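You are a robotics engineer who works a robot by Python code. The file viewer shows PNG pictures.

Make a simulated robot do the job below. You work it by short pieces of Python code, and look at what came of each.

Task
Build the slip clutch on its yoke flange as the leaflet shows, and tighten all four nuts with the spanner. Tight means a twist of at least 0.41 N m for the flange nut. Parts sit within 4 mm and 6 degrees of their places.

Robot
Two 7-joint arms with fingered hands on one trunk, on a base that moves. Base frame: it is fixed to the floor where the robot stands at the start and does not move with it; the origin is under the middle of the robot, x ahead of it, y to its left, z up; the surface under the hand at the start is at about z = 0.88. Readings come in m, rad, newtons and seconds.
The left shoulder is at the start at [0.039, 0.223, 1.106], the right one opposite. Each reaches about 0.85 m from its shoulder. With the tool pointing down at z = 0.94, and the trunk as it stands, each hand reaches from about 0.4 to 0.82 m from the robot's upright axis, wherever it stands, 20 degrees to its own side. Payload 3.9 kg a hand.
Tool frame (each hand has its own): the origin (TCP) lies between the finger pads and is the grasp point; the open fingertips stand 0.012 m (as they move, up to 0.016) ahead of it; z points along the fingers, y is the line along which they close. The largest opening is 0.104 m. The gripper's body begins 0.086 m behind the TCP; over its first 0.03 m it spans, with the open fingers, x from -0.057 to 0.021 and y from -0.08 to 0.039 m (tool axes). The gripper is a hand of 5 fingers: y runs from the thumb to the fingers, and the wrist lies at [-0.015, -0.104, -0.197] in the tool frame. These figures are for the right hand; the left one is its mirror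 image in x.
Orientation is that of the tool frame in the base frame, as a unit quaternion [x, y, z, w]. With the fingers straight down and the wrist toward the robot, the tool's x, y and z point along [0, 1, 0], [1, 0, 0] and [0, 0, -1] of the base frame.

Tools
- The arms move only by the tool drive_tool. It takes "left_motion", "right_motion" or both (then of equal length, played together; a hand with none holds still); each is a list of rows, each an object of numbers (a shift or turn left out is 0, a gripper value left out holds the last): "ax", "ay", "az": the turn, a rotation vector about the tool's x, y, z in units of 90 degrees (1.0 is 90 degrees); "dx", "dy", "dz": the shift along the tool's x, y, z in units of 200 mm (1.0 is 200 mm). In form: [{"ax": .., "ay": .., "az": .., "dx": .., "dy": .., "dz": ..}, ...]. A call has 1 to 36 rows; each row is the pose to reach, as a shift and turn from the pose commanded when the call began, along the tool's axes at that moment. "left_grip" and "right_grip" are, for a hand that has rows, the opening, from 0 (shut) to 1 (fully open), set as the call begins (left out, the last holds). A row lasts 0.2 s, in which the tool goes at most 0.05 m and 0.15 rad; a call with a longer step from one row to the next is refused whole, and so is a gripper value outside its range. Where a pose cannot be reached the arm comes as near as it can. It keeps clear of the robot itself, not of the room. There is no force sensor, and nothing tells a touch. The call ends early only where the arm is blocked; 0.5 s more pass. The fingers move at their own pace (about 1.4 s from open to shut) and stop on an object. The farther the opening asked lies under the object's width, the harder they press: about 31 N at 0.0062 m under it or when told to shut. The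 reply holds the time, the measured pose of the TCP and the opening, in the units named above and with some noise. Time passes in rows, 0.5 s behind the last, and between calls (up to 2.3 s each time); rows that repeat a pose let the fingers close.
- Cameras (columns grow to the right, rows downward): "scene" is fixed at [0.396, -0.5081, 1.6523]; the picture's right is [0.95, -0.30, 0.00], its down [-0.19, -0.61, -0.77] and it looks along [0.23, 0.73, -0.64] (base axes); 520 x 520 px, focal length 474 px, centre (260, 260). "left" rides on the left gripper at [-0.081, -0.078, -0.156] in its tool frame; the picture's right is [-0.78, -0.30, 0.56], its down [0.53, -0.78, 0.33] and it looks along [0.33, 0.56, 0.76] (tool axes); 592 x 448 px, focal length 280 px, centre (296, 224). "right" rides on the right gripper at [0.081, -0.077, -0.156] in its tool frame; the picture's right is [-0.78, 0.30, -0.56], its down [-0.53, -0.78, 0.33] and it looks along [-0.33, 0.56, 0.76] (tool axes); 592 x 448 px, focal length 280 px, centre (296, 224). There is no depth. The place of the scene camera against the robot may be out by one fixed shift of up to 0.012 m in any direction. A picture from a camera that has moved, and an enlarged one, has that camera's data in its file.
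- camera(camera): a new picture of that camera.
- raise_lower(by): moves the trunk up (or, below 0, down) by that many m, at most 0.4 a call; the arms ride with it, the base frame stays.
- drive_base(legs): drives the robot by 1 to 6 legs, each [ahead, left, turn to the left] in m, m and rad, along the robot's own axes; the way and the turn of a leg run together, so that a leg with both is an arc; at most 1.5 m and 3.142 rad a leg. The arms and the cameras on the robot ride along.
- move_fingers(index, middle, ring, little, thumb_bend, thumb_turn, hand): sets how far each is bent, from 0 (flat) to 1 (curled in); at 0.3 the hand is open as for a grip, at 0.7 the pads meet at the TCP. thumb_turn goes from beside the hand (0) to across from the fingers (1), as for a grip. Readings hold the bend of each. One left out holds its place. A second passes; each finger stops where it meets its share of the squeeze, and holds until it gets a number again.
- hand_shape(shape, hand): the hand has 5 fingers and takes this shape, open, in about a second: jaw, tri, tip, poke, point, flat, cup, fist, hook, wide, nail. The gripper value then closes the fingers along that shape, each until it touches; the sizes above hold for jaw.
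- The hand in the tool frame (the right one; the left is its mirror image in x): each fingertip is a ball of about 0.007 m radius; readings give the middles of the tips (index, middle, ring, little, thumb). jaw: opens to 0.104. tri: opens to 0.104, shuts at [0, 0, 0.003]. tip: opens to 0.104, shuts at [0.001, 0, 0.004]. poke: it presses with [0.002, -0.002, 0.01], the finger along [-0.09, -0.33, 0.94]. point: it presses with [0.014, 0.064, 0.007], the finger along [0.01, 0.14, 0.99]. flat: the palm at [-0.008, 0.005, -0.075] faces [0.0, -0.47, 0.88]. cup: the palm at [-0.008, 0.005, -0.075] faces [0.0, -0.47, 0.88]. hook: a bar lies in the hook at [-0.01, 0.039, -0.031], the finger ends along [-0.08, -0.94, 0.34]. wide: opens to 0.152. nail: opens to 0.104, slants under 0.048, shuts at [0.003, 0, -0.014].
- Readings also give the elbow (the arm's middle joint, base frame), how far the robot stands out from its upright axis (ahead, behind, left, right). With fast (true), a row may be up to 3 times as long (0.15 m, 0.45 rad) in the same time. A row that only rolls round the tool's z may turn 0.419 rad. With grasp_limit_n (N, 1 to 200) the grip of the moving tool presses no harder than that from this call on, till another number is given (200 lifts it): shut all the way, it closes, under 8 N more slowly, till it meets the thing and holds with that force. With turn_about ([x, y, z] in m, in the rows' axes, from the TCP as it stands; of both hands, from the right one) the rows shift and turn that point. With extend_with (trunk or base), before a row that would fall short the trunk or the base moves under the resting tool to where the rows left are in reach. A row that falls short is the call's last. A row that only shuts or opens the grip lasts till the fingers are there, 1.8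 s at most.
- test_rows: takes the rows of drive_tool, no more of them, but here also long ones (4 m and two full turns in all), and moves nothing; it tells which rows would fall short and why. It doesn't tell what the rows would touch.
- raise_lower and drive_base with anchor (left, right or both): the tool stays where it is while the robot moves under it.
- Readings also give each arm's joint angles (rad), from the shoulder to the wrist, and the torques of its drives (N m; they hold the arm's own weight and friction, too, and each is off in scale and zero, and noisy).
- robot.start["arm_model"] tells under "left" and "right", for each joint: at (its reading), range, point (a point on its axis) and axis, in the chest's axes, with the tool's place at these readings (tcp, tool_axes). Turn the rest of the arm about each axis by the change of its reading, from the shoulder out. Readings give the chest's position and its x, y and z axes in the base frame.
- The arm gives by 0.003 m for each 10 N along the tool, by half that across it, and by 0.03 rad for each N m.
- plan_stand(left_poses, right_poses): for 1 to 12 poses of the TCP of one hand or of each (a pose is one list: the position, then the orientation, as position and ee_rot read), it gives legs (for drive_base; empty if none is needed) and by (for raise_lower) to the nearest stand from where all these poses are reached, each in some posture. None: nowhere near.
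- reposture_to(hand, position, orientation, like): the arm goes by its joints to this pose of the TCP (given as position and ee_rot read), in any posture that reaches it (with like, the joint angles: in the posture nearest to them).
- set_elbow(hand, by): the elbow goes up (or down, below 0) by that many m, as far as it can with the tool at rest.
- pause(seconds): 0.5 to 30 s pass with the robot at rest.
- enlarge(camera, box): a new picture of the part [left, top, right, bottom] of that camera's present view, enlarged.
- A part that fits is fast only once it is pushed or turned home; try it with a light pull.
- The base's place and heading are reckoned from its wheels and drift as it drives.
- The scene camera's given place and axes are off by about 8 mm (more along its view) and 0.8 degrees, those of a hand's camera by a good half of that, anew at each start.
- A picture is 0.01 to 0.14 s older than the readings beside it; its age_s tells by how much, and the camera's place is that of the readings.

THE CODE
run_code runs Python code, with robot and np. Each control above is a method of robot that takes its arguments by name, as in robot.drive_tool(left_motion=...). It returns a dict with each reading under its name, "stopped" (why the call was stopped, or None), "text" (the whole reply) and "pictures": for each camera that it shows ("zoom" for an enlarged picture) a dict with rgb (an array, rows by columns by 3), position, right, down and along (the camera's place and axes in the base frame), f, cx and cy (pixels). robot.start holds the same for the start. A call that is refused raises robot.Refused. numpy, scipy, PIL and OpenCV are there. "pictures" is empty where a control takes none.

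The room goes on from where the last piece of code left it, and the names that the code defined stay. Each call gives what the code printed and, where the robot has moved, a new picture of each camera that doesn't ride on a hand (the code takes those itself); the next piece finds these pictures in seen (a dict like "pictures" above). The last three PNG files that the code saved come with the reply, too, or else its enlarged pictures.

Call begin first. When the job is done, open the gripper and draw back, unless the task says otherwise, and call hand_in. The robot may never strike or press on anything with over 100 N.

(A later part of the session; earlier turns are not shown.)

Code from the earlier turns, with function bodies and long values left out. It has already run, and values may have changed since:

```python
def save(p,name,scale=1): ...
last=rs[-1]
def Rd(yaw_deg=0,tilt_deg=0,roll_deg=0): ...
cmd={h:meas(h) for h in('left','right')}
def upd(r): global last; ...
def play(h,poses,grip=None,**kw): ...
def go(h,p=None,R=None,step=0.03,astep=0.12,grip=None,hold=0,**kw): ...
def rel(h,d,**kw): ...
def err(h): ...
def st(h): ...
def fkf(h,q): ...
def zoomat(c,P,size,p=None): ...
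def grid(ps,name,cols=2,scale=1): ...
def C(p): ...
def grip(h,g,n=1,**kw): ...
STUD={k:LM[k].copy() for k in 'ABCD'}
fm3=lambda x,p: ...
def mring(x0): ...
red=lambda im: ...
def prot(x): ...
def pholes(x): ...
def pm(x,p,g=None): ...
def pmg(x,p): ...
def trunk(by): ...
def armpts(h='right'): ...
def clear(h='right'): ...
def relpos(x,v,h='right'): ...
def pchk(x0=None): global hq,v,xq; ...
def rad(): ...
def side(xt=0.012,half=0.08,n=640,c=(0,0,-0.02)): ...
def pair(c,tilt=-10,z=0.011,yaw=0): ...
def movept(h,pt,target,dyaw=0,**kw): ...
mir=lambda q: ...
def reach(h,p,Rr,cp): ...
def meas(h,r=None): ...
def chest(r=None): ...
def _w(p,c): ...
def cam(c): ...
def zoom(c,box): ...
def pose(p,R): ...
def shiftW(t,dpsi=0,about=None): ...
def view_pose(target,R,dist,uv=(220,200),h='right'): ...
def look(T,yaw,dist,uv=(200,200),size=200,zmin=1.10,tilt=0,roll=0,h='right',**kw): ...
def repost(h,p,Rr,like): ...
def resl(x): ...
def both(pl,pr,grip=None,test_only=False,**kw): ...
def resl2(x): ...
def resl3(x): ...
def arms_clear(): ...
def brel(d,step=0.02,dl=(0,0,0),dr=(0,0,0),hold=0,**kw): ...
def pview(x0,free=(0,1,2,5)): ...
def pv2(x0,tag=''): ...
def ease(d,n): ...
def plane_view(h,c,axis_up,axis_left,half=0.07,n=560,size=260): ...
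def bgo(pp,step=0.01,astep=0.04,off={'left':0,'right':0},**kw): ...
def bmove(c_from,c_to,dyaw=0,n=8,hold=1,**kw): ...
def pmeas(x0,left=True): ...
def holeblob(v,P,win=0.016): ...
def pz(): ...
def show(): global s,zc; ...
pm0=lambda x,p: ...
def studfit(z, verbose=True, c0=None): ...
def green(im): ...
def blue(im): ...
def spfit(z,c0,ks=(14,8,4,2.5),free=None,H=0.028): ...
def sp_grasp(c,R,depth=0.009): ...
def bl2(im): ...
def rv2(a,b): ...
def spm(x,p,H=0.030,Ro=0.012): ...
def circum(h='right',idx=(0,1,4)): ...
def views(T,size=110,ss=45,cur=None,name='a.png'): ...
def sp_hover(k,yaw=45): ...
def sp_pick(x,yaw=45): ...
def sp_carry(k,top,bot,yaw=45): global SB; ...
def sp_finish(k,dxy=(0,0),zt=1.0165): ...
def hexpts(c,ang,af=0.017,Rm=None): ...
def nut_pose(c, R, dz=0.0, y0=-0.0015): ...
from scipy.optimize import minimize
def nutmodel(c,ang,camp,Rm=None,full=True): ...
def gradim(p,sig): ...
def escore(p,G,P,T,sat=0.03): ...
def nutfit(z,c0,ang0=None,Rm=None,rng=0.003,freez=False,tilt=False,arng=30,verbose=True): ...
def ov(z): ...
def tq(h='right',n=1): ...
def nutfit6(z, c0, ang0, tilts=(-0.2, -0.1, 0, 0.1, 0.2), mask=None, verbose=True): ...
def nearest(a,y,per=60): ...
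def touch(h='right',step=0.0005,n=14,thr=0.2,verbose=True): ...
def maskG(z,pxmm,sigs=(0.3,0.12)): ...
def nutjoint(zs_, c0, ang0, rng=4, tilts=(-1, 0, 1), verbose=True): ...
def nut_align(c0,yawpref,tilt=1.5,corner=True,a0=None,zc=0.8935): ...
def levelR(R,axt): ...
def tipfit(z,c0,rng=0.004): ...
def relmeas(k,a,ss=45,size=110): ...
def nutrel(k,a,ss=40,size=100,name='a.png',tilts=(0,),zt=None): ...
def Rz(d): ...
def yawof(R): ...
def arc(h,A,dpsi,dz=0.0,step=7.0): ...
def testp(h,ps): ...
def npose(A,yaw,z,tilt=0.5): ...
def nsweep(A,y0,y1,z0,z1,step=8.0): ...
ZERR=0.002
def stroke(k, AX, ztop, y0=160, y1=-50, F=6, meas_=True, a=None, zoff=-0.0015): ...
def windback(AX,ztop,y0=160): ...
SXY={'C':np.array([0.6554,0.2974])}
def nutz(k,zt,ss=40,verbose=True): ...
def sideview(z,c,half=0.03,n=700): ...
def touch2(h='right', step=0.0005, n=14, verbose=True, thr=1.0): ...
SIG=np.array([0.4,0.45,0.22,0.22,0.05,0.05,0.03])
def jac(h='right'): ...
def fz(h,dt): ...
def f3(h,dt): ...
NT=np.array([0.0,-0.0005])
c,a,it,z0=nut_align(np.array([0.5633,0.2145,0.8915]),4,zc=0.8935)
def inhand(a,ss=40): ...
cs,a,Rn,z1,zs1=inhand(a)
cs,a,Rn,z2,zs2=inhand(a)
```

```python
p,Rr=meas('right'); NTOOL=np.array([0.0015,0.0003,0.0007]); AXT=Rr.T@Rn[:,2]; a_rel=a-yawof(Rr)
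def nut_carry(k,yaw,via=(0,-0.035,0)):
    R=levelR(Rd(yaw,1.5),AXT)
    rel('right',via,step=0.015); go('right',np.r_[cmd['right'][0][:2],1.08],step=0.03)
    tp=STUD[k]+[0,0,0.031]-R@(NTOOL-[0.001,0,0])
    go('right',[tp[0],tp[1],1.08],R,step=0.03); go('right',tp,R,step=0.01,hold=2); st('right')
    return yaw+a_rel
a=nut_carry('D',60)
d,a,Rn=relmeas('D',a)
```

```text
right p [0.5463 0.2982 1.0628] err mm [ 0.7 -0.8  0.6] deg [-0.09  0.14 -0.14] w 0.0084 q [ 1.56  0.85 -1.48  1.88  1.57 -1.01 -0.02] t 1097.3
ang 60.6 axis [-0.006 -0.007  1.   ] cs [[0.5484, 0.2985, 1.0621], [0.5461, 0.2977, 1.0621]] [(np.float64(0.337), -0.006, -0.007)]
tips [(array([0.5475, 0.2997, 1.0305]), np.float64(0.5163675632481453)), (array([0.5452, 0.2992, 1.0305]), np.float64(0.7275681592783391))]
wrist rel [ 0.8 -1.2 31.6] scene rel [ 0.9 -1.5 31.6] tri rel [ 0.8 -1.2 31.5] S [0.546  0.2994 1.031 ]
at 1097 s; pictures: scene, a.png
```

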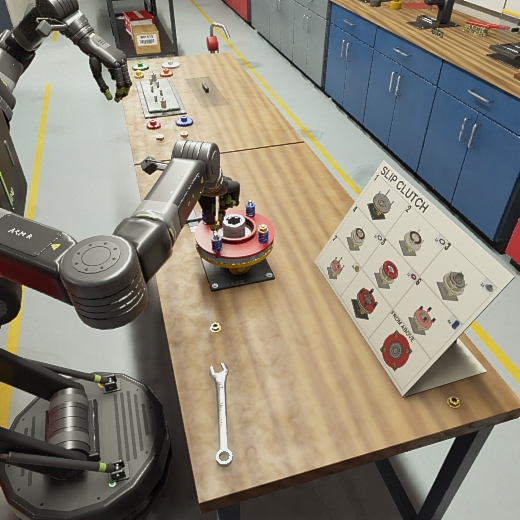

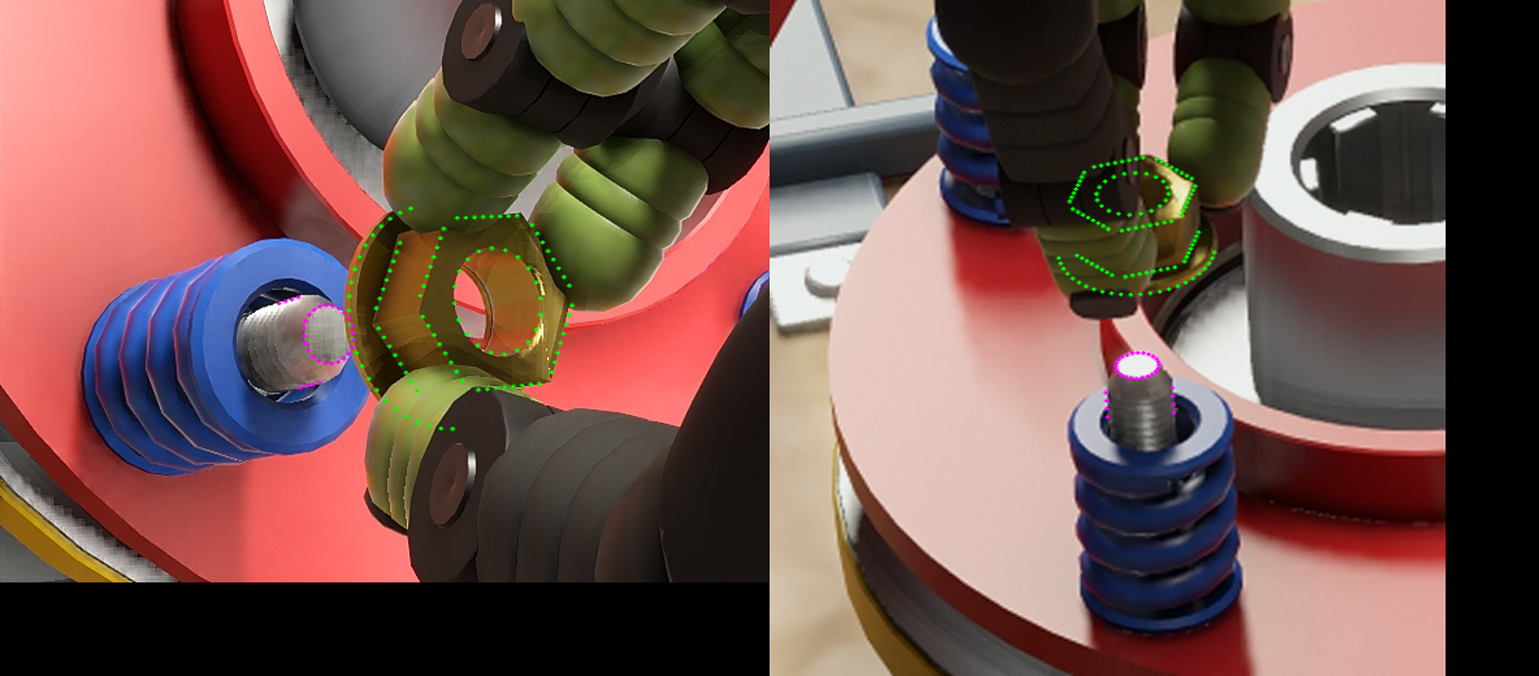

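```python
SXY['D']=np.array([0.5452,0.2988])
rel('right',[-0.0008,0.0012,-0.002],hold=1)
rel('right',[0,0,-0.0185],step=0.004,hold=2); st('right')
d,a,Rn=nutrel('D',a,name='b.png',zt=STUD['D'][2]+0.011)
touch2(n=14,step=0.0006,thr=1.5)
d,a,Rn=nutrel('D',a,zt=STUD['D'][2]+0.0065,tilts=(-1,0,1))
```

```text
right p [0.5448 0.3011 1.0427] err mm [0.  0.9 1. ] deg [-0.2   0.17 -0.11] w 0.0084 q [ 1.52  0.85 -1.5   1.89  1.52 -0.97 -0.02] t 1099.5
ang 61.5 axis [-0.015 -0.011  1.   ] cs [[0.5435, 0.3003, 1.0415], [0.5441, 0.2979, 1.0415]] [(np.float64(0.299), -0.015, -0.011)]
nut rel stud tip [-0.7  1.   9.2]
1.0411 1.0428 [14.09  1.4   7.83 -0.91  0.32  0.64  0.19] 0.2
1.0405 1.0422 [13.5   0.76  7.82 -0.86  0.31  0.67  0.15] 0.2
1.0399 1.0409 [13.48  1.47  7.71 -1.1   0.25  0.74  0.14] -0.0
1.0393 1.0386 [13.56  0.84  7.74 -1.21  0.1   0.8   0.13] -0.3
1.0387 1.0382 [14.13  1.95  8.4  -1.    0.    0.85  0.18] -1.3
1.0381 1.0383 [14.9   1.67  8.36 -0.28  0.48  0.61  0.22] -0.7
1.0375 1.0384 [14.09  1.54  8.49 -1.24  0.3   0.75  0.12] -1.0
1.0369 1.0381 [13.28  1.45  7.33 -1.06  0.1   0.59  0.14] 1.1
1.0363 1.038 [13.39  1.57  7.08 -0.82  0.22  0.41  0.15] 2.1
ang 62.5 axis [-0.028 -0.005  1.   ] cs [[0.5458, 0.2997, 1.037], [0.5429, 0.3, 1.037]] [(np.float64(0.315), -0.028, -0.005), (np.float64(0.313), -0.059, 0.002), (np.float64(0.308), -0.05, -0.004)]
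nut rel stud tip [-1.8 -0.4  7.9]
at 1105 s; pictures: scene, b.png, a.png
```

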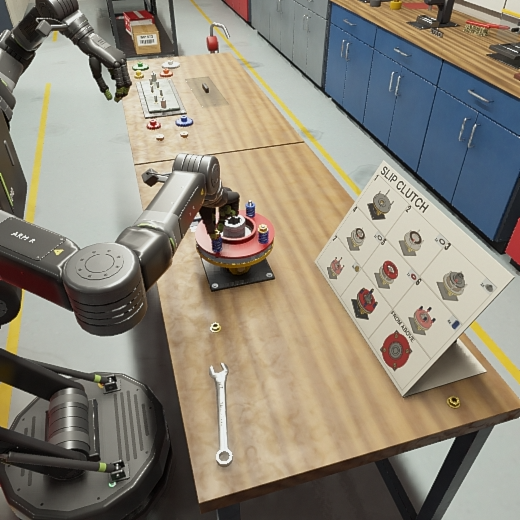

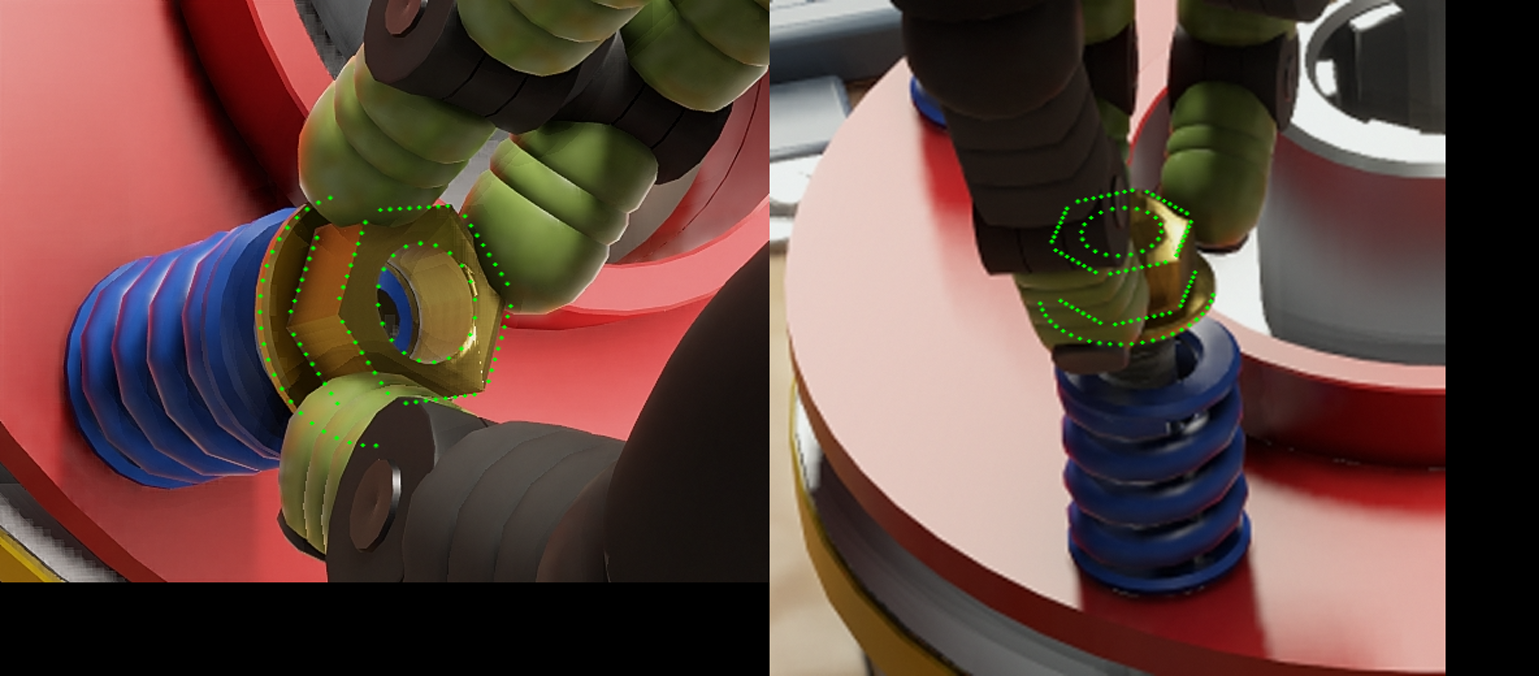

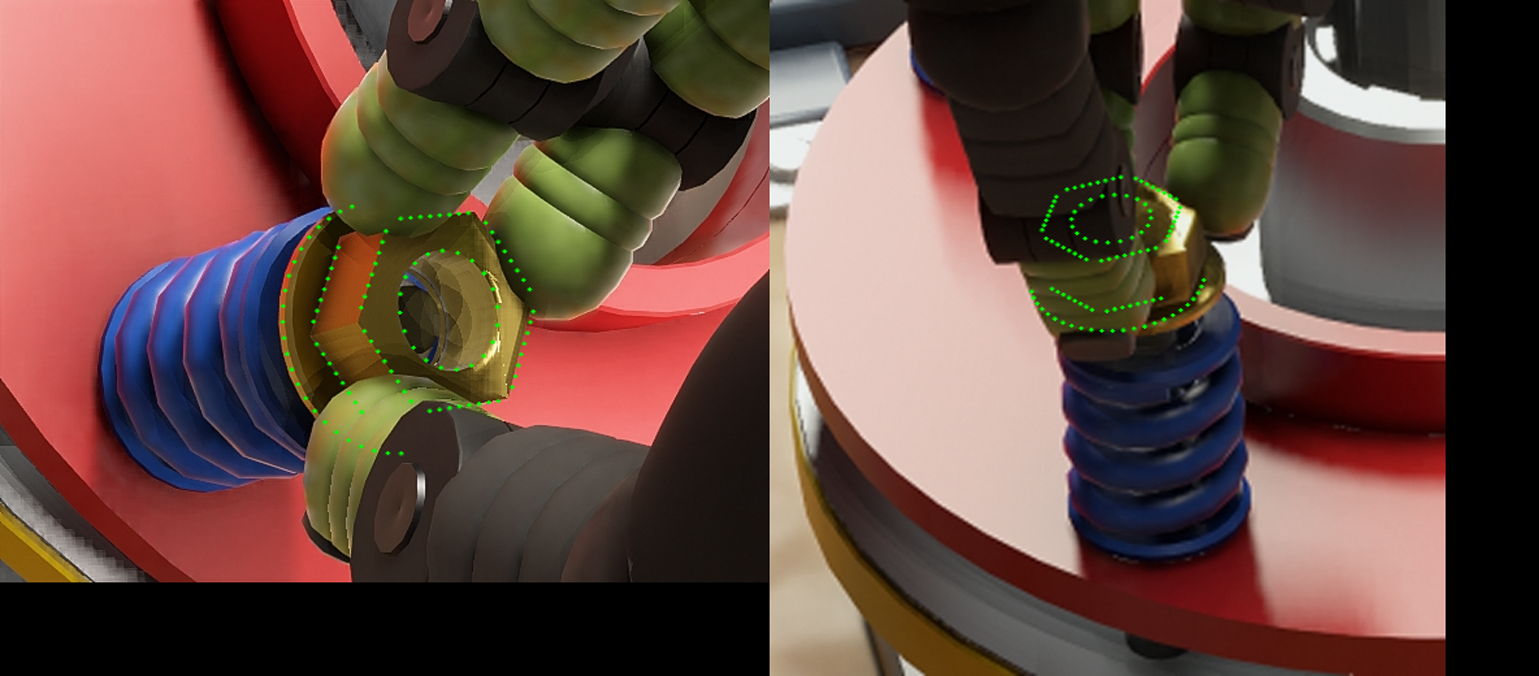

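```python
AX=cmd['right'][0][:2]+(cmd['right'][1]@np.array([0.0006,0.0003,0]))[:2]; print(AX,STUD['D'])
ps=arc('right',AX,-60,-0.0006); play('right',ps+[ps[-1]]); st('right'); print(np.array(last['right_fingertips'])[[0,1,4]].tolist())
d,a,Rn=nutrel('D',a-60,zt=STUD['D'][2]+0.006,name='b.png')
ps=arc('right',AX,-55,-0.0004); play('right',ps+[ps[-1]]); st('right'); print(np.array(last['right_fingertips'])[[0,1,4]].tolist(),clear())
d,a,Rn=nutrel('D',a-55,zt=STUD['D'][2]+0.006,name=None); t0=tq()
rel('right',[0,0,0.002],step=0.001,hold=2); print('Fz',fz('right',tq()-t0))
d,a,Rn=nutrel('D',a,zt=STUD['D'][2]+0.006)
rel('right',[0,0,-0.0015],step=0.001,hold=1)
```

```text
[0.5444 0.3007] [0.5453 0.2995 1.0305]
right p [0.5469 0.3016 1.0385] err mm [2.8 1.5 2.8] deg [-0.03 -0.02  0.19] w 0.0094 q [ 1.51  0.68 -1.51  2.07  0.9  -1.51  1.37] t 1107.4
[[0.0086, 0.0093, 0.0055], [-0.0076, 0.0124, 0.0042], [-0.0003, -0.0153, 0.0031]]
ang 10.6 axis [-0.007  0.027  1.   ] cs [[0.5463, 0.3006, 1.0365], [0.5449, 0.2988, 1.0365]] [(np.float64(0.276), -0.007, 0.027)]
nut rel stud tip [0.6 0.7 5.3]
right p [0.5461 0.3008 1.0382] err mm [2.4 0.2 2.9] deg [ 0.15 -0.25 -0.43] w 0.0087 q [ 1.64  0.39 -1.68  1.8   1.16 -1.95  2.29] t 1109.6
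[[0.0086, 0.0093, 0.0055], [-0.0076, 0.0124, 0.0042], [0.0002, -0.0155, 0.003]] 0.2186851149561991
ang -40.7 axis [0.022 0.039 0.999] cs [[0.5446, 0.3019, 1.0365], [0.545, 0.2979, 1.0365]] [(np.float64(0.277), 0.022, 0.039)]
nut rel stud tip [-0.4  1.1  4.2]
Fz -2.464270562800604
ang -44.1 axis [0.026 0.023 0.999] cs [[0.5461, 0.2989, 1.0365], [0.5451, 0.2981, 1.0365]] [(np.float64(0.255), 0.026, 0.023)]
nut rel stud tip [ 0.3 -0.8  5.5]
at 1111 s; pictures: scene, b.png, a.png
```

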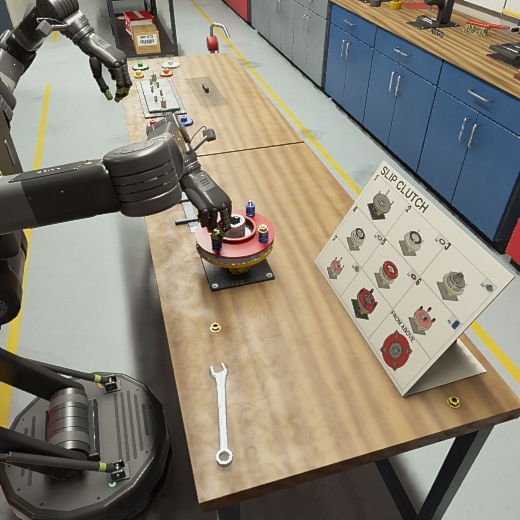

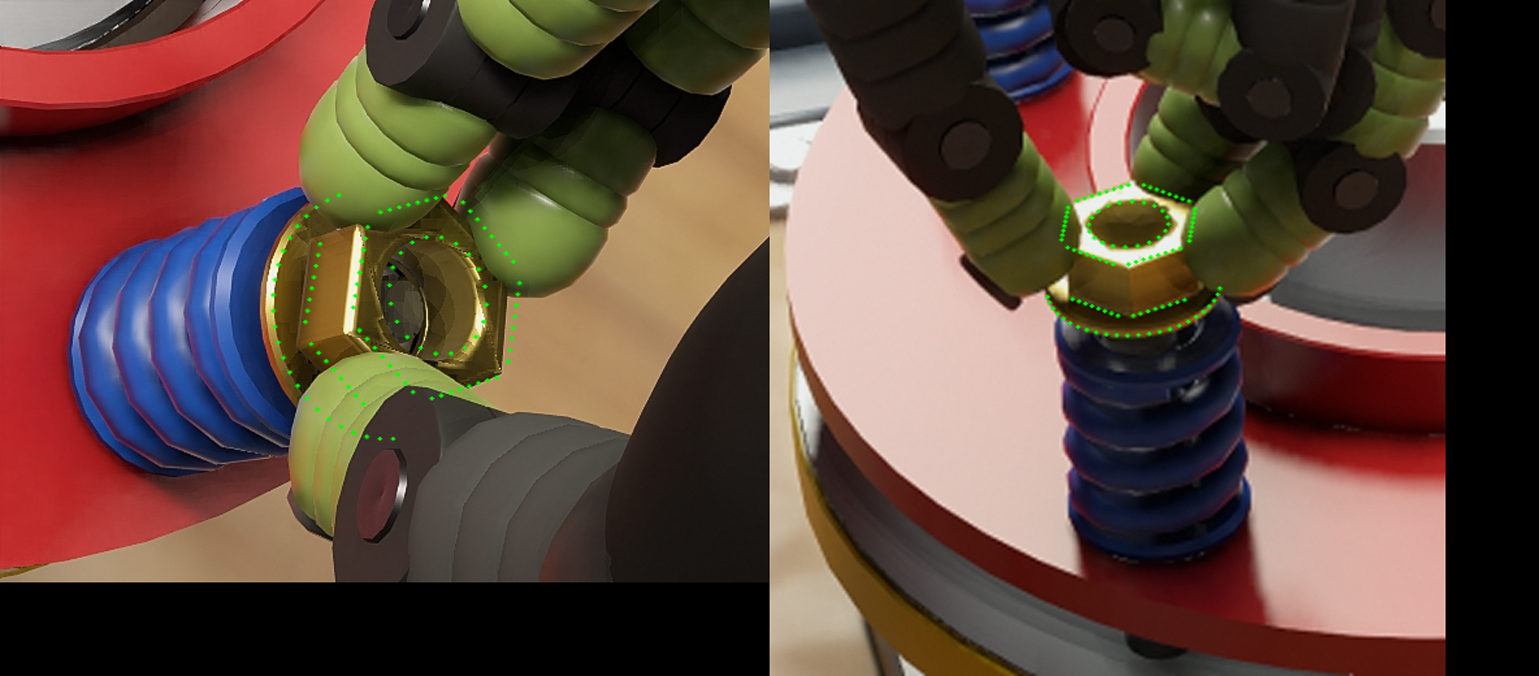

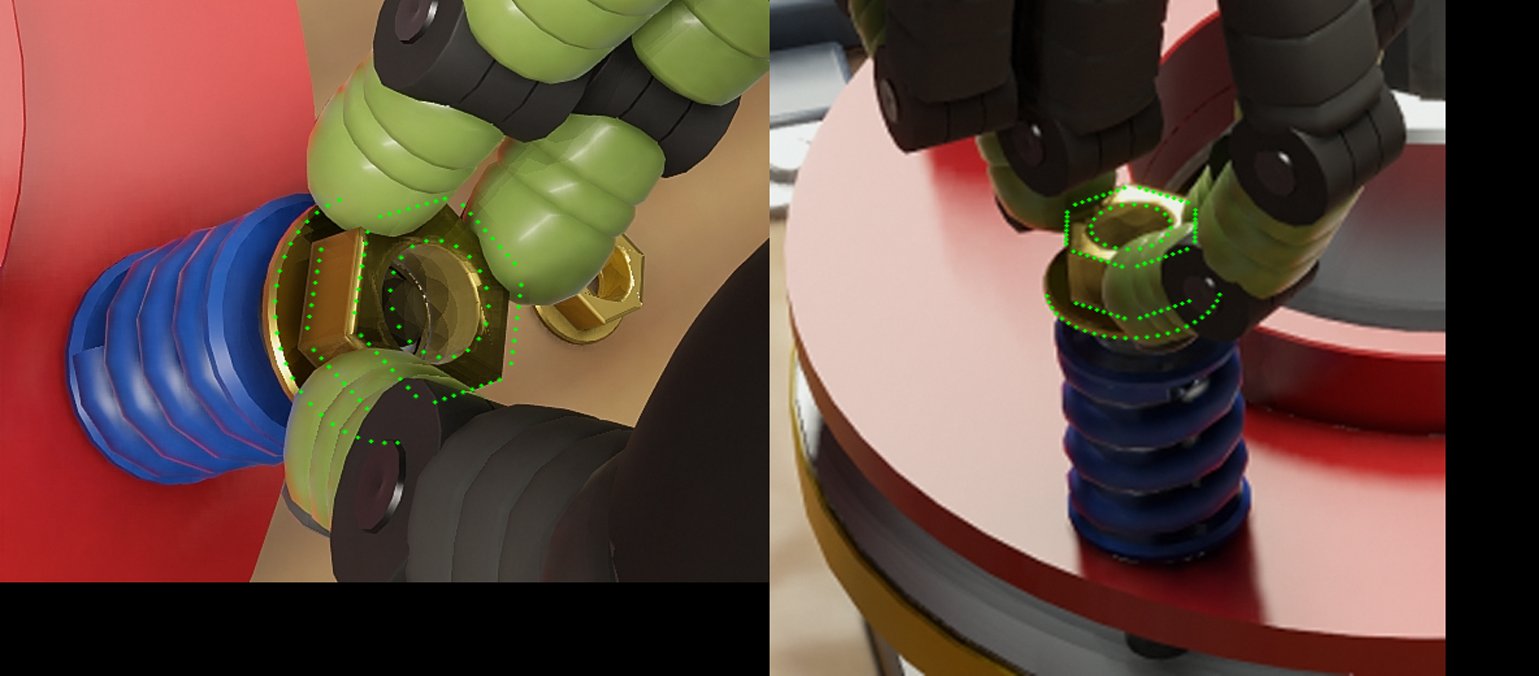

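```python
def stroke(k,zt,y0=160,y1=-40,F=6,zoff=-0.001,adj=True):
    global AX
    zc=zt+zoff-ZERR
    go('right',*npose(AX,y0,zc),step=0.005,hold=1)
    if adj:
        c0=np.r_[STUD[k][:2],zt]; z0=zoomat('right',c0,100); c,a,_=nutfit(z0,c0,None,rng=0.004,verbose=False); p,Rr=meas('right'); it=Rr.T@(c-p)
        dl=(Rr@np.r_[it[:2]-NT,0])[:2]
        if np.linalg.norm(dl)>0.001 and np.linalg.norm(dl)<0.006:
            AX=AX+0.6*dl; go('right',*npose(AX,y0,zc),hold=1)
    else: it=np.zeros(3)
    e0=err('right')[0]
    grip('right',0.0,1,grasp_limit_n=F); f0=np.array(last['right_fingertips'])[[0,1,4],1]*1000
    r=play('right',nsweep(AX,y0,y1,zc,zc-0.0015*(y0-y1)/360))
    print('stroke it',(it*1000).round(1),'e',e0.round(1),err('right')[0].round(1),'f',f0.round(0),(np.array(last['right_fingertips'])[[0,1,4],1]*1000).round(0),'t',last['t'],'clear',round(clear(),3))
    if r.get('stopped'): return None
    return zt-0.0015*(y0-y1)/360
ZERR=0.0015
AX=STUD['D'][:2]-np.array([0.001,0.0]); zt=STUD['D'][2]+0.0055
windback(AX,zt); st('right'); zt,a,zs=nutz('D',zt); ims=[ov(zs)]
for i in range(2):
    z_=stroke('D',zt)
    if z_ is None: break
    windback(AX,z_); zt,a,zs=nutz('D',z_); ims.append(ov(zs))
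    if abs(zt-z_)>0.001: zt=z_
grid(ims,'a.png',3,0.95)
```

```text
right p [0.5471 0.2983 1.0455] err mm [ 2.6 -0.8  1. ] deg [0.14 0.31 0.05] w 0.0294 q [ 1.57  0.38 -1.58  1.12  2.16 -1.84 -1.98] t 1119.9
  nut top rel tip 5.72 ang 18.9 lateral 0.0
stroke it [ 0.3  1.3 -2.1] e [2.4 0.4 0.2] [1.4 2.2 1.2] f [  8.  13. -15.] [ 10.  14. -13.] t 1129.4 clear 0.228
  nut top rel tip 4.87 ang 51.0 lateral 0.0
stroke it [-1.9 -0.5 -0. ] e [ 1.1 -0.1  1.4] [3.  0.3 3.3] f [  9.  13. -16.] [  9.  13. -15.] t 1146.1 clear 0.227
  nut top rel tip 3.94 ang 43.4 lateral 0.2
at 1154 s; pictures: scene, a.png
```

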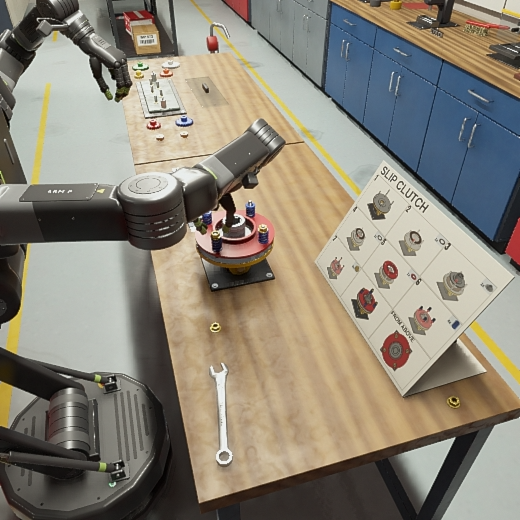

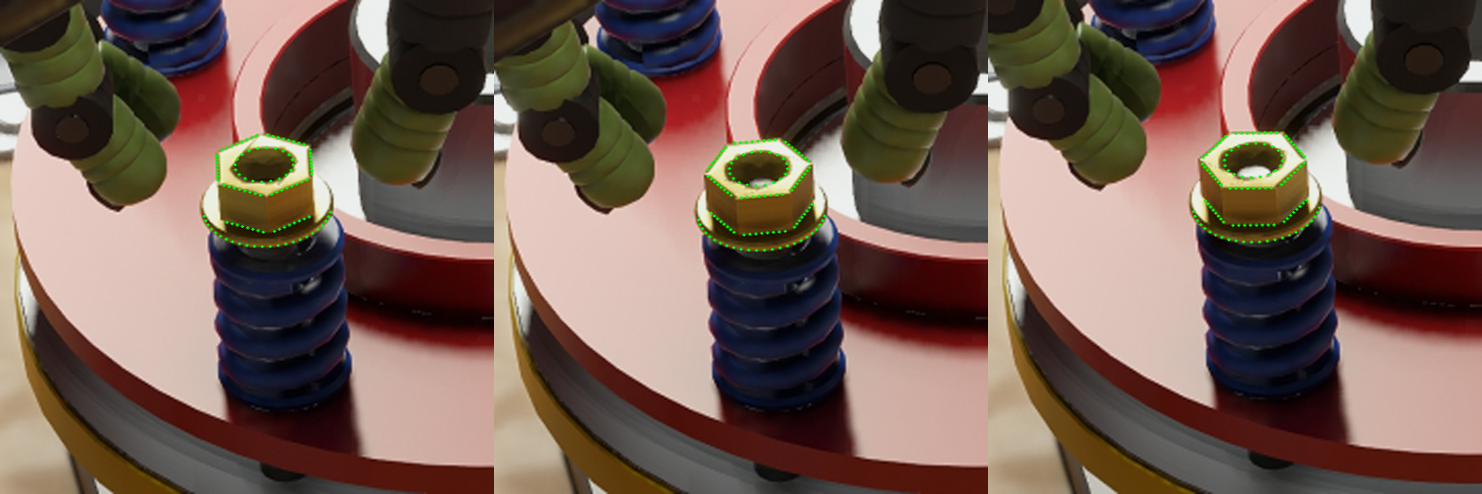

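```python
def rundown(k,zt,zseat,nmax=6,meas_=None):
    ims=[]
    for i in range(nmax):
        rem=(zt-zseat)/0.0015*360
        if rem<40: break
        dy=min(200,rem-10)
        z_=stroke(k,zt,y1=160-dy)
        if z_ is None: break
        windback(AX,z_); zn,a,zs=(meas_ or nutz)(k,z_); ims.append(ov(zs))
        if zn>z_+0.0005: zt=zn; print('less than expected'); break
        zt=zn if abs(zn-z_)<0.001 else z_
    if ims: grid(ims,'a.png',3,0.95)
    return zt
zt=rundown('D',zt,STUD['D'][2]-0.0010,5)
```

```text
stroke it [ 2.1 -0.4 -2.6] e [2.2 2.3 1. ] [5.2 0.3 3.6] f [  7.  12. -19.] [  6.  11. -15.] t 1162.2 clear 0.225
  nut top rel tip 3.1 ang 36.0 lateral 0.0
stroke it [-1.1 -1.9 -1.3] e [-0.5 -0.1  0.4] [3.4 1.2 1.8] f [ 10.  11. -18.] [  8.  12. -15.] t 1179.0 clear 0.226
  nut top rel tip 2.58 ang 29.3 lateral 0.2
stroke it [ 1.5 -0.9 -1.8] e [ 1.   0.1 -1. ] [2.9 2.2 2.4] f [ 10.  14. -17.] [  8.  13. -15.] t 1194.9 clear 0.223
  nut top rel tip 1.65 ang 45.2 lateral 0.1
stroke it [-0.3  0.  -1.3] e [1.7 0.6 1.2] [3.4 2.3 2.1] f [ 11.  12. -15.] [  9.  12. -15.] t 1211.1 clear 0.223
  nut top rel tip 1.06 ang 32.7 lateral 0.2
stroke it [-0.2  0.6 -0.6] e [0.9 1.4 0.2] [3.1 2.4 2.9] f [ 10.  12. -16.] [  9.  14. -16.] t 1227.6 clear 0.225
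  nut top rel tip 0.24 ang 36.8 lateral 0.3
at 1236 s; pictures: scene, a.png
```

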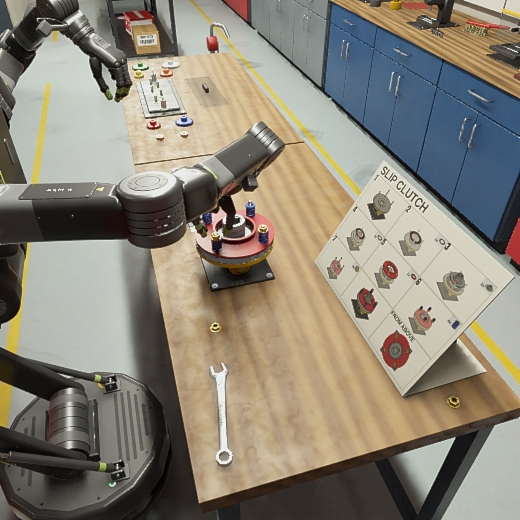

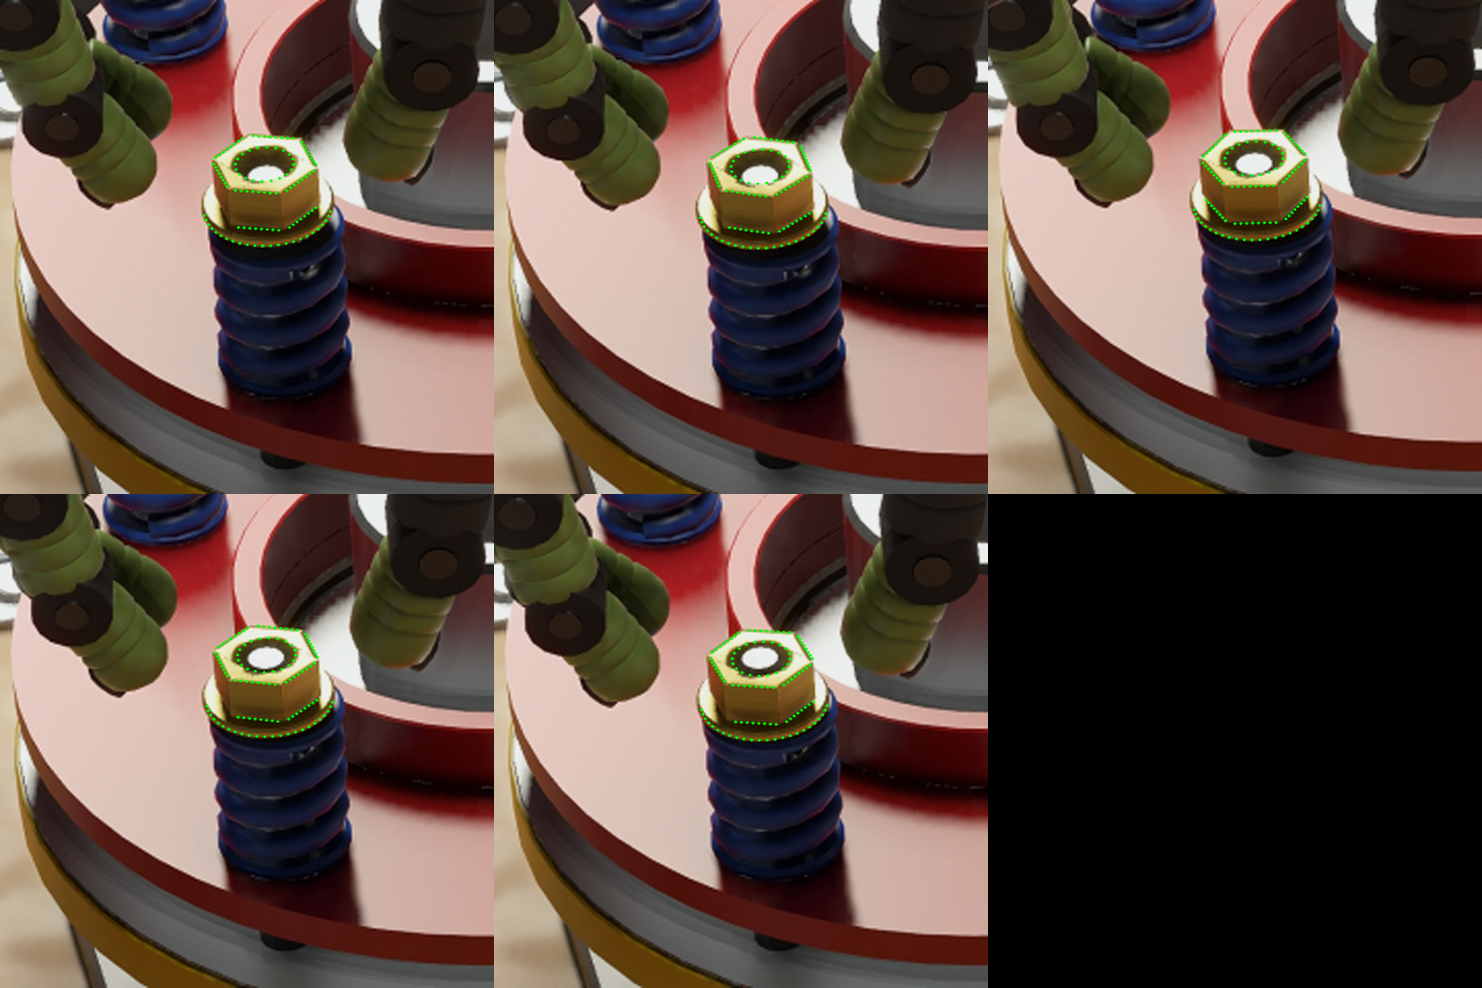

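```python
def nutang(k,zt,a0,arng=30):
    c0=np.r_[STUD[k][:2],zt]; z0=zoomat('right',c0,100)
    cs,a,Rn=nutjoint([z0],c0,a0,tilts=(0,),rng=3.5,verbose=False); return a,z0
def nutang(k,zt,a0):
    c0=np.r_[STUD[k][:2],zt]; z0=zoomat('right',c0,100); p=C(z0); cp=p['position']; pxmm=p['f']/np.linalg.norm(cp-c0)/1000
    Gs=maskG(z0,pxmm); g=np.arange(-3.6,3.7,0.6); cand=[]
    for a in a0+np.arange(-20,40,7.5):
        P,T=nutmodel(c0,a,cp)
        cand+= [(escore(p,Gs[0],P+[dx/1000,dy/1000,0],T),dx,dy,a/10) for dx in g for dy in g]
    x=np.array(max(cand)[1:]); f=lambda x:-escore(p,Gs[1],*nutmodel(c0+np.r_[x[:2]/1000,0],x[2]*10,cp))
    s=minimize(f,x,method='Nelder-Mead',options=dict(initial_simplex=np.vstack([x,x+np.eye(3)*0.25]),xatol=0.02,fatol=1e-4))
    z0['ov']=nutmodel(c0+np.r_[s.x[:2]/1000,0],s.x[2]*10,cp)[0]; return s.x[2]*10,z0,-s.fun
def seat(k,zt,a,y0=160,y1=-40,F=6,zoff=-0.0005,seg=25):
    global AX
    zc=zt+zoff-ZERR; go('right',*npose(AX,y0,zc),step=0.005,hold=1)
    grip('right',0.0,1,grasp_limit_n=F); a,z0,sc=nutang(k,zt,a-10); y=y0; ims=[ov(z0)]; tot=0; stop=False
    while y-seg>=y1-1:
        z1_=zc-0.0015*seg/360; play('right',nsweep(AX,y,y-seg,zc,z1_)); zc=z1_; y-=seg
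        an,z0,sc=nutang(k,zt,a-seg); da=a-an; a=an; tot+=da; zt-=0.0015*da/360; ims.append(ov(z0)); e=err('right')[0]
        print(y,'nut turned',round(da,1),'sc',round(sc,2),e.round(1),(np.array(last['right_fingertips'])[[0,1,4],1]*1000).round(0))
        if da<seg*0.4 or np.linalg.norm(e[:2])>6: stop=True; break
    grid(ims,'b.png',3,0.8); windback(AX,zt); return zt,a,stop
zt,a,zs=nutz('D',zt)
zt,a,stop=seat('D',zt,a); zt,a,zs=nutz('D',zt)
if not stop:
    zt,a,stop=seat('D',zt,a); zt,a,zs=nutz('D',zt)
print(stop); grid([ov(zs)],'a.png',1)
```

```text
nut top rel tip 0.28 ang 32.5 lateral 0.1
135 nut turned 15.0 sc 0.36 [-0.6  0.1  1.6] [  7.  12. -15.]
110 nut turned 21.0 sc 0.29 [-1.9  1.7  2.2] [  7.  11. -15.]
85 nut turned 20.8 sc 0.36 [-1.3  3.2  2.3] [  7.  13. -15.]
60 nut turned 28.4 sc 0.4 [-0.6  4.   1.3] [  7.  13. -14.]
35 nut turned 19.6 sc 0.37 [0.2 4.6 2.3] [  7.  14. -14.]
10 nut turned 22.3 sc 0.25 [2.8 5.8 2.6] [  6.  13. -14.]
  nut top rel tip -0.31 ang 23.8 lateral 0.4
True
at 1253 s; pictures: scene, b.png, a.png
```

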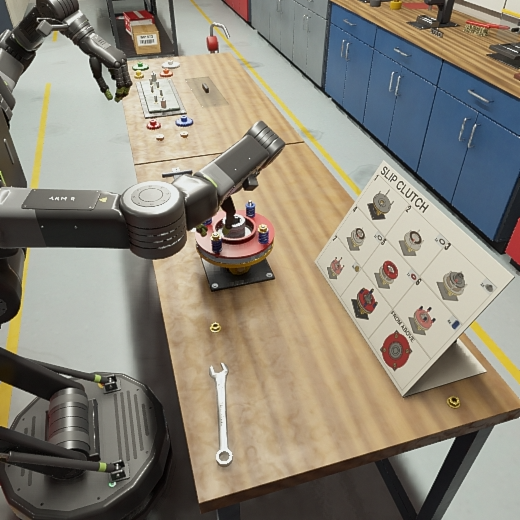

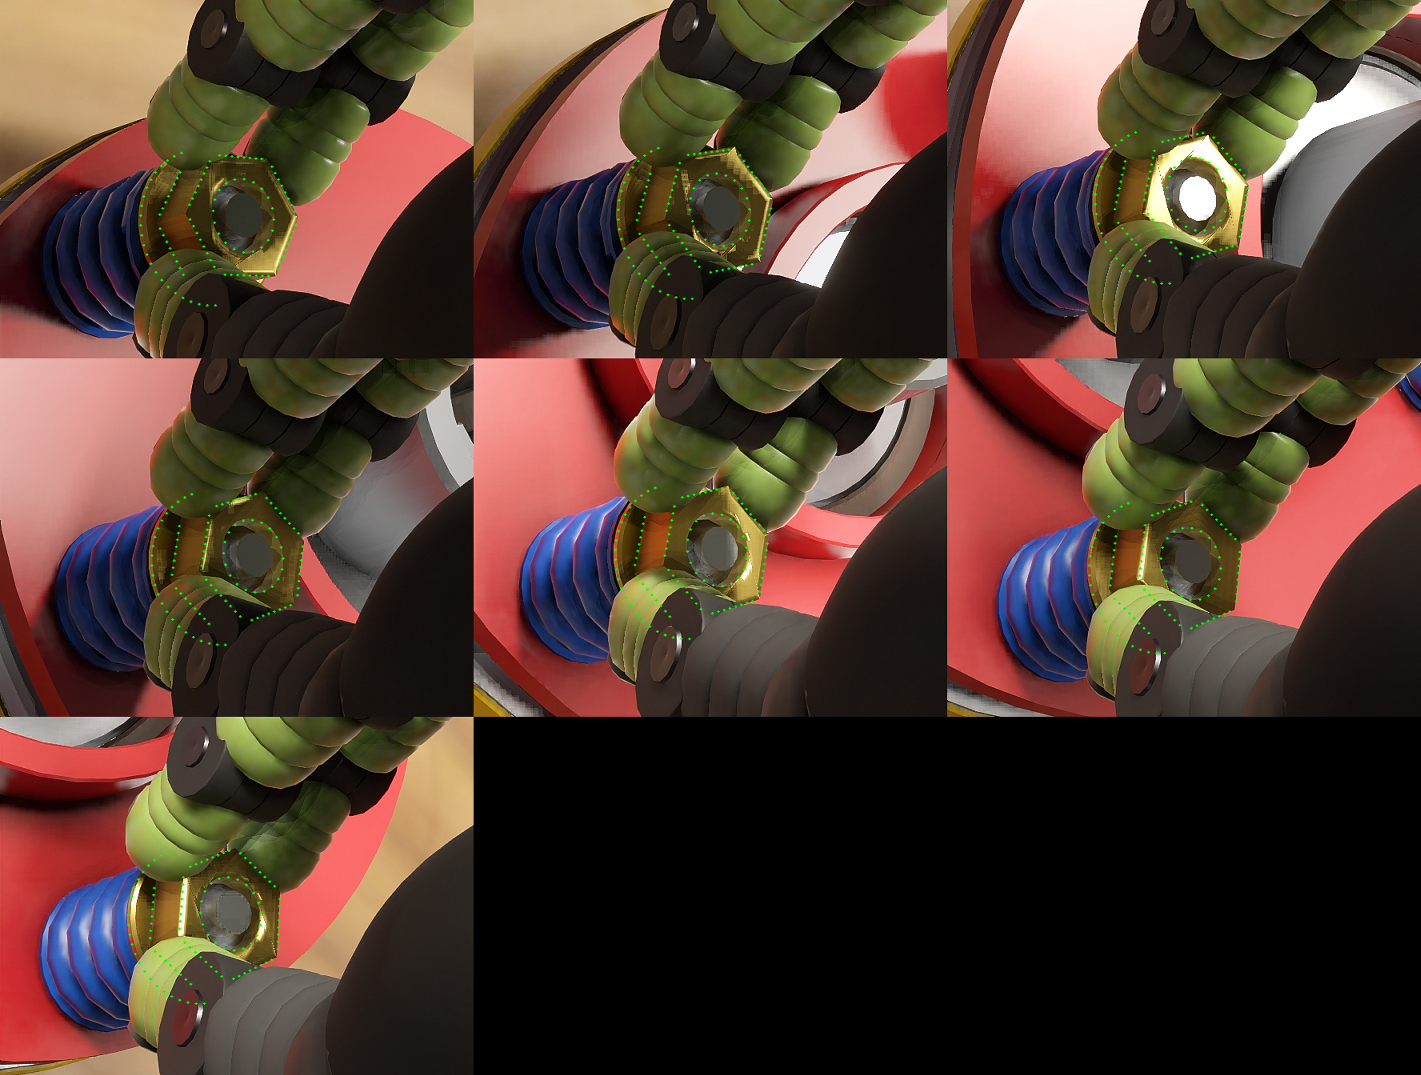

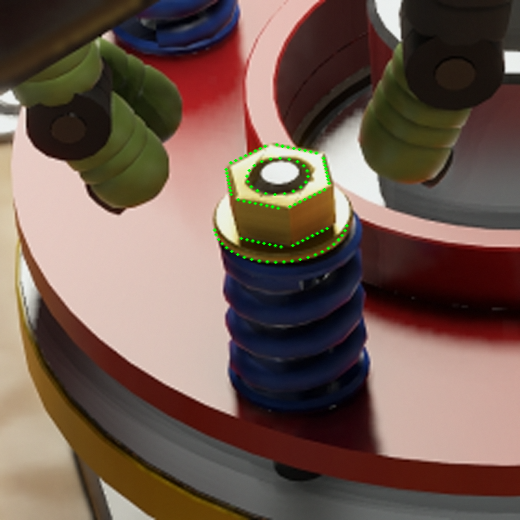

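```python
def centre(k,zt,zc,y0=160,gain=0.6):
    global AX
    c0=np.r_[STUD[k][:2],zt]; z0=zoomat('right',c0,100); c,a,_=nutfit(z0,c0,None,rng=0.004,verbose=False); p,Rr=meas('right'); it=Rr.T@(c-p)
    dl=(Rr@np.r_[it[:2]-NT-[0.0005,0],0])[:2]; print('it',(it*1000).round(1),err('right')[0].round(1))
    if 0.0008<np.linalg.norm(dl)<0.006: AX=AX+gain*dl; go('right',*npose(AX,y0,zc),hold=1)
    return a
def seat(k,zt,a,y0=160,y1=-40,F=6,zoff=-0.0005,seg=33):
    zc=zt+zoff-ZERR; go('right',*npose(AX,y0,zc),step=0.005,hold=1); a=centre(k,zt,zc,y0)
    grip('right',0.0,1,grasp_limit_n=F); a,z0,sc=nutang(k,zt,a-10); y=y0; ims=[ov(z0)]; tot=0; stop=False
    while y-seg>=y1-1:
        z1_=zc-0.0015*seg/360; play('right',nsweep(AX,y,y-seg,zc,z1_)); zc=z1_; y-=seg
        an,z0,sc=nutang(k,zt,a-seg); da=a-an; a=an; tot+=da; zt-=0.0015*da/360; ims.append(ov(z0)); e=err('right')
        print(y,'nut turned',round(da,1),'sc',round(sc,2),e[0].round(1),e[1].round(1),(np.array(last['right_fingertips'])[[0,1,4],1]*1000).round(0))
        if da<seg*0.4: stop=True; break
        if np.linalg.norm(e[0][:2])>6.5: break
    grid(ims,'b.png',3,0.8); windback(AX,zt); return zt,a,stop
zt,a,stop=seat('D',zt,a); zt,a,zs=nutz('D',zt); print(stop); grid([ov(zs)],'a.png',1)
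```

```text
it [-2.3 -0.2 -2.2] [ 0.1  0.1 -0.2]
127 nut turned 17.9 sc 0.34 [-0.4  0.9  1.8] [-0.1  0.4  0.1] [  6.  10. -15.]
94 nut turned 11.5 sc 0.26 [0.1 2.  1.3] [ 0.   0.1 -0.2] [  7.  12. -14.]
  nut top rel tip -0.46 ang 56.1 lateral 0.1
True
at 1264 s; pictures: scene, b.png, a.png
```

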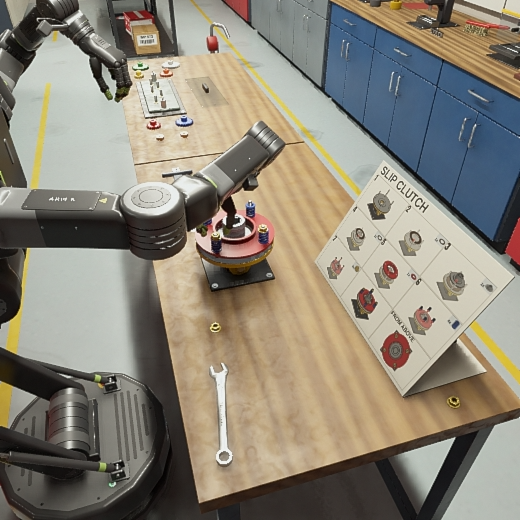

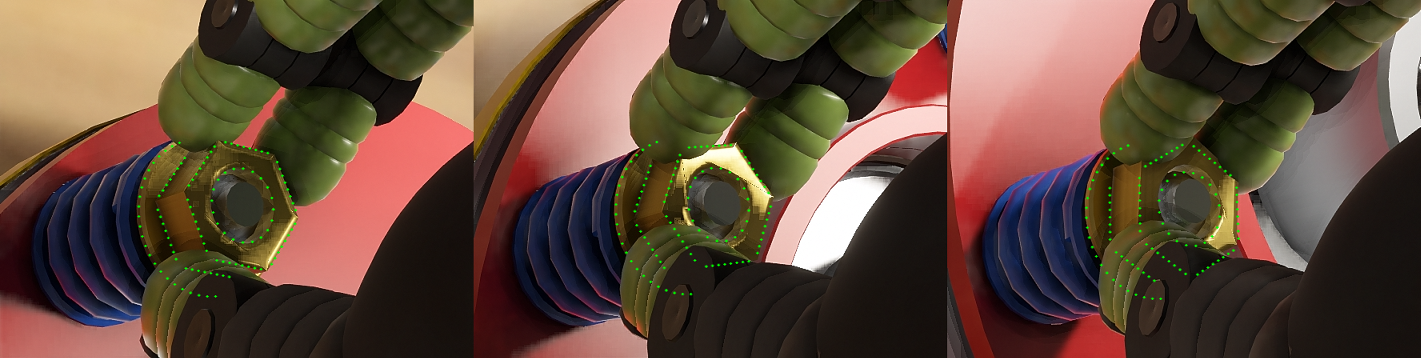

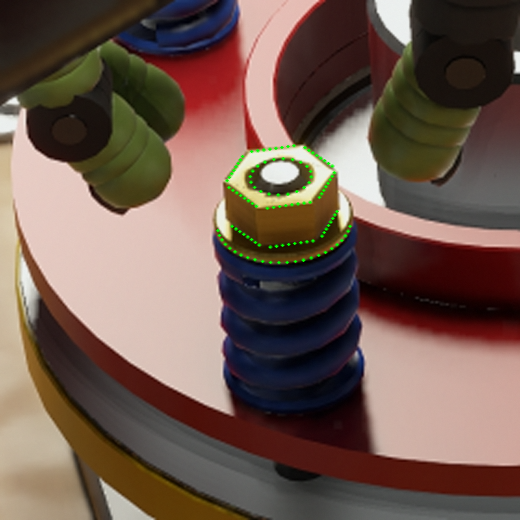

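```python
def seat(k,zt,a,y1=-40,F=6,zoff=0.0007,seg=33,ymax=166):
    y0=ymax-((ymax-(a-10))%60)
    y=yawof(cmd['right'][1]); y=y if y>-150 else y+360
    zl=cmd['right'][0][2]; play('right',nsweep(AX,y,y0,zl,zl))
    zc=zt+zoff-ZERR; go('right',*npose(AX,y0,zc),step=0.005,hold=1); a=centre(k,zt,zc,y0)
    grip('right',0.0,1,grasp_limit_n=F); a,z0,sc=nutang(k,zt,a-10); y=y0; ims=[ov(z0)]; tot=0; stop=False
    while y-seg>=y1-1:
        z1_=zc-0.0015*seg/360; play('right',nsweep(AX,y,y-seg,zc,z1_)); zc=z1_; y-=seg
        an,z0,sc=nutang(k,zt,a-seg); da=a-an; a=an; tot+=da; zt-=0.0015*da/360; ims.append(ov(z0)); e=err('right')
        print(round(y),'nut turned',round(da,1),'sc',round(sc,2),e[0].round(1),e[1].round(1),(np.array(last['right_fingertips'])[[0,1,4],1]*1000).round(0))
        if da<seg*0.35: stop=True; break
        if np.linalg.norm(e[0][:2])>6.5: break
    grid(ims,'b.png',3,0.8); windback(AX,zt); return zt,a,stop
zt,a,stop=seat('D',zt,a); zt,a,zs=nutz('D',zt); print(stop); grid([ov(zs)],'a.png',1)
```

```text
it [-0.9 -2.8 -1.3] [ 0.6  0.8 -0.5]
73 nut turned 17.4 sc 0.41 [0.6 0.6 2.1] [-0.1  0.2  0.1] [ 11.  14. -14.]
40 nut turned 32.1 sc 0.35 [-0.2  2.5  2.7] [ 0.2  0.1 -0.1] [ 11.  13. -14.]
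7 nut turned 29.5 sc 0.36 [1.9 1.7 3.2] [ 0.1 -0.2 -0. ] [ 11.  12. -14.]
-26 nut turned 21.5 sc 0.38 [ 1.1 -0.2  1.5] [-0.1  0.2 -0.1] [ 12.  10. -14.]
  nut top rel tip -0.84 ang 13.9 lateral 0.5
False
at 1283 s; pictures: scene, b.png, a.png
```

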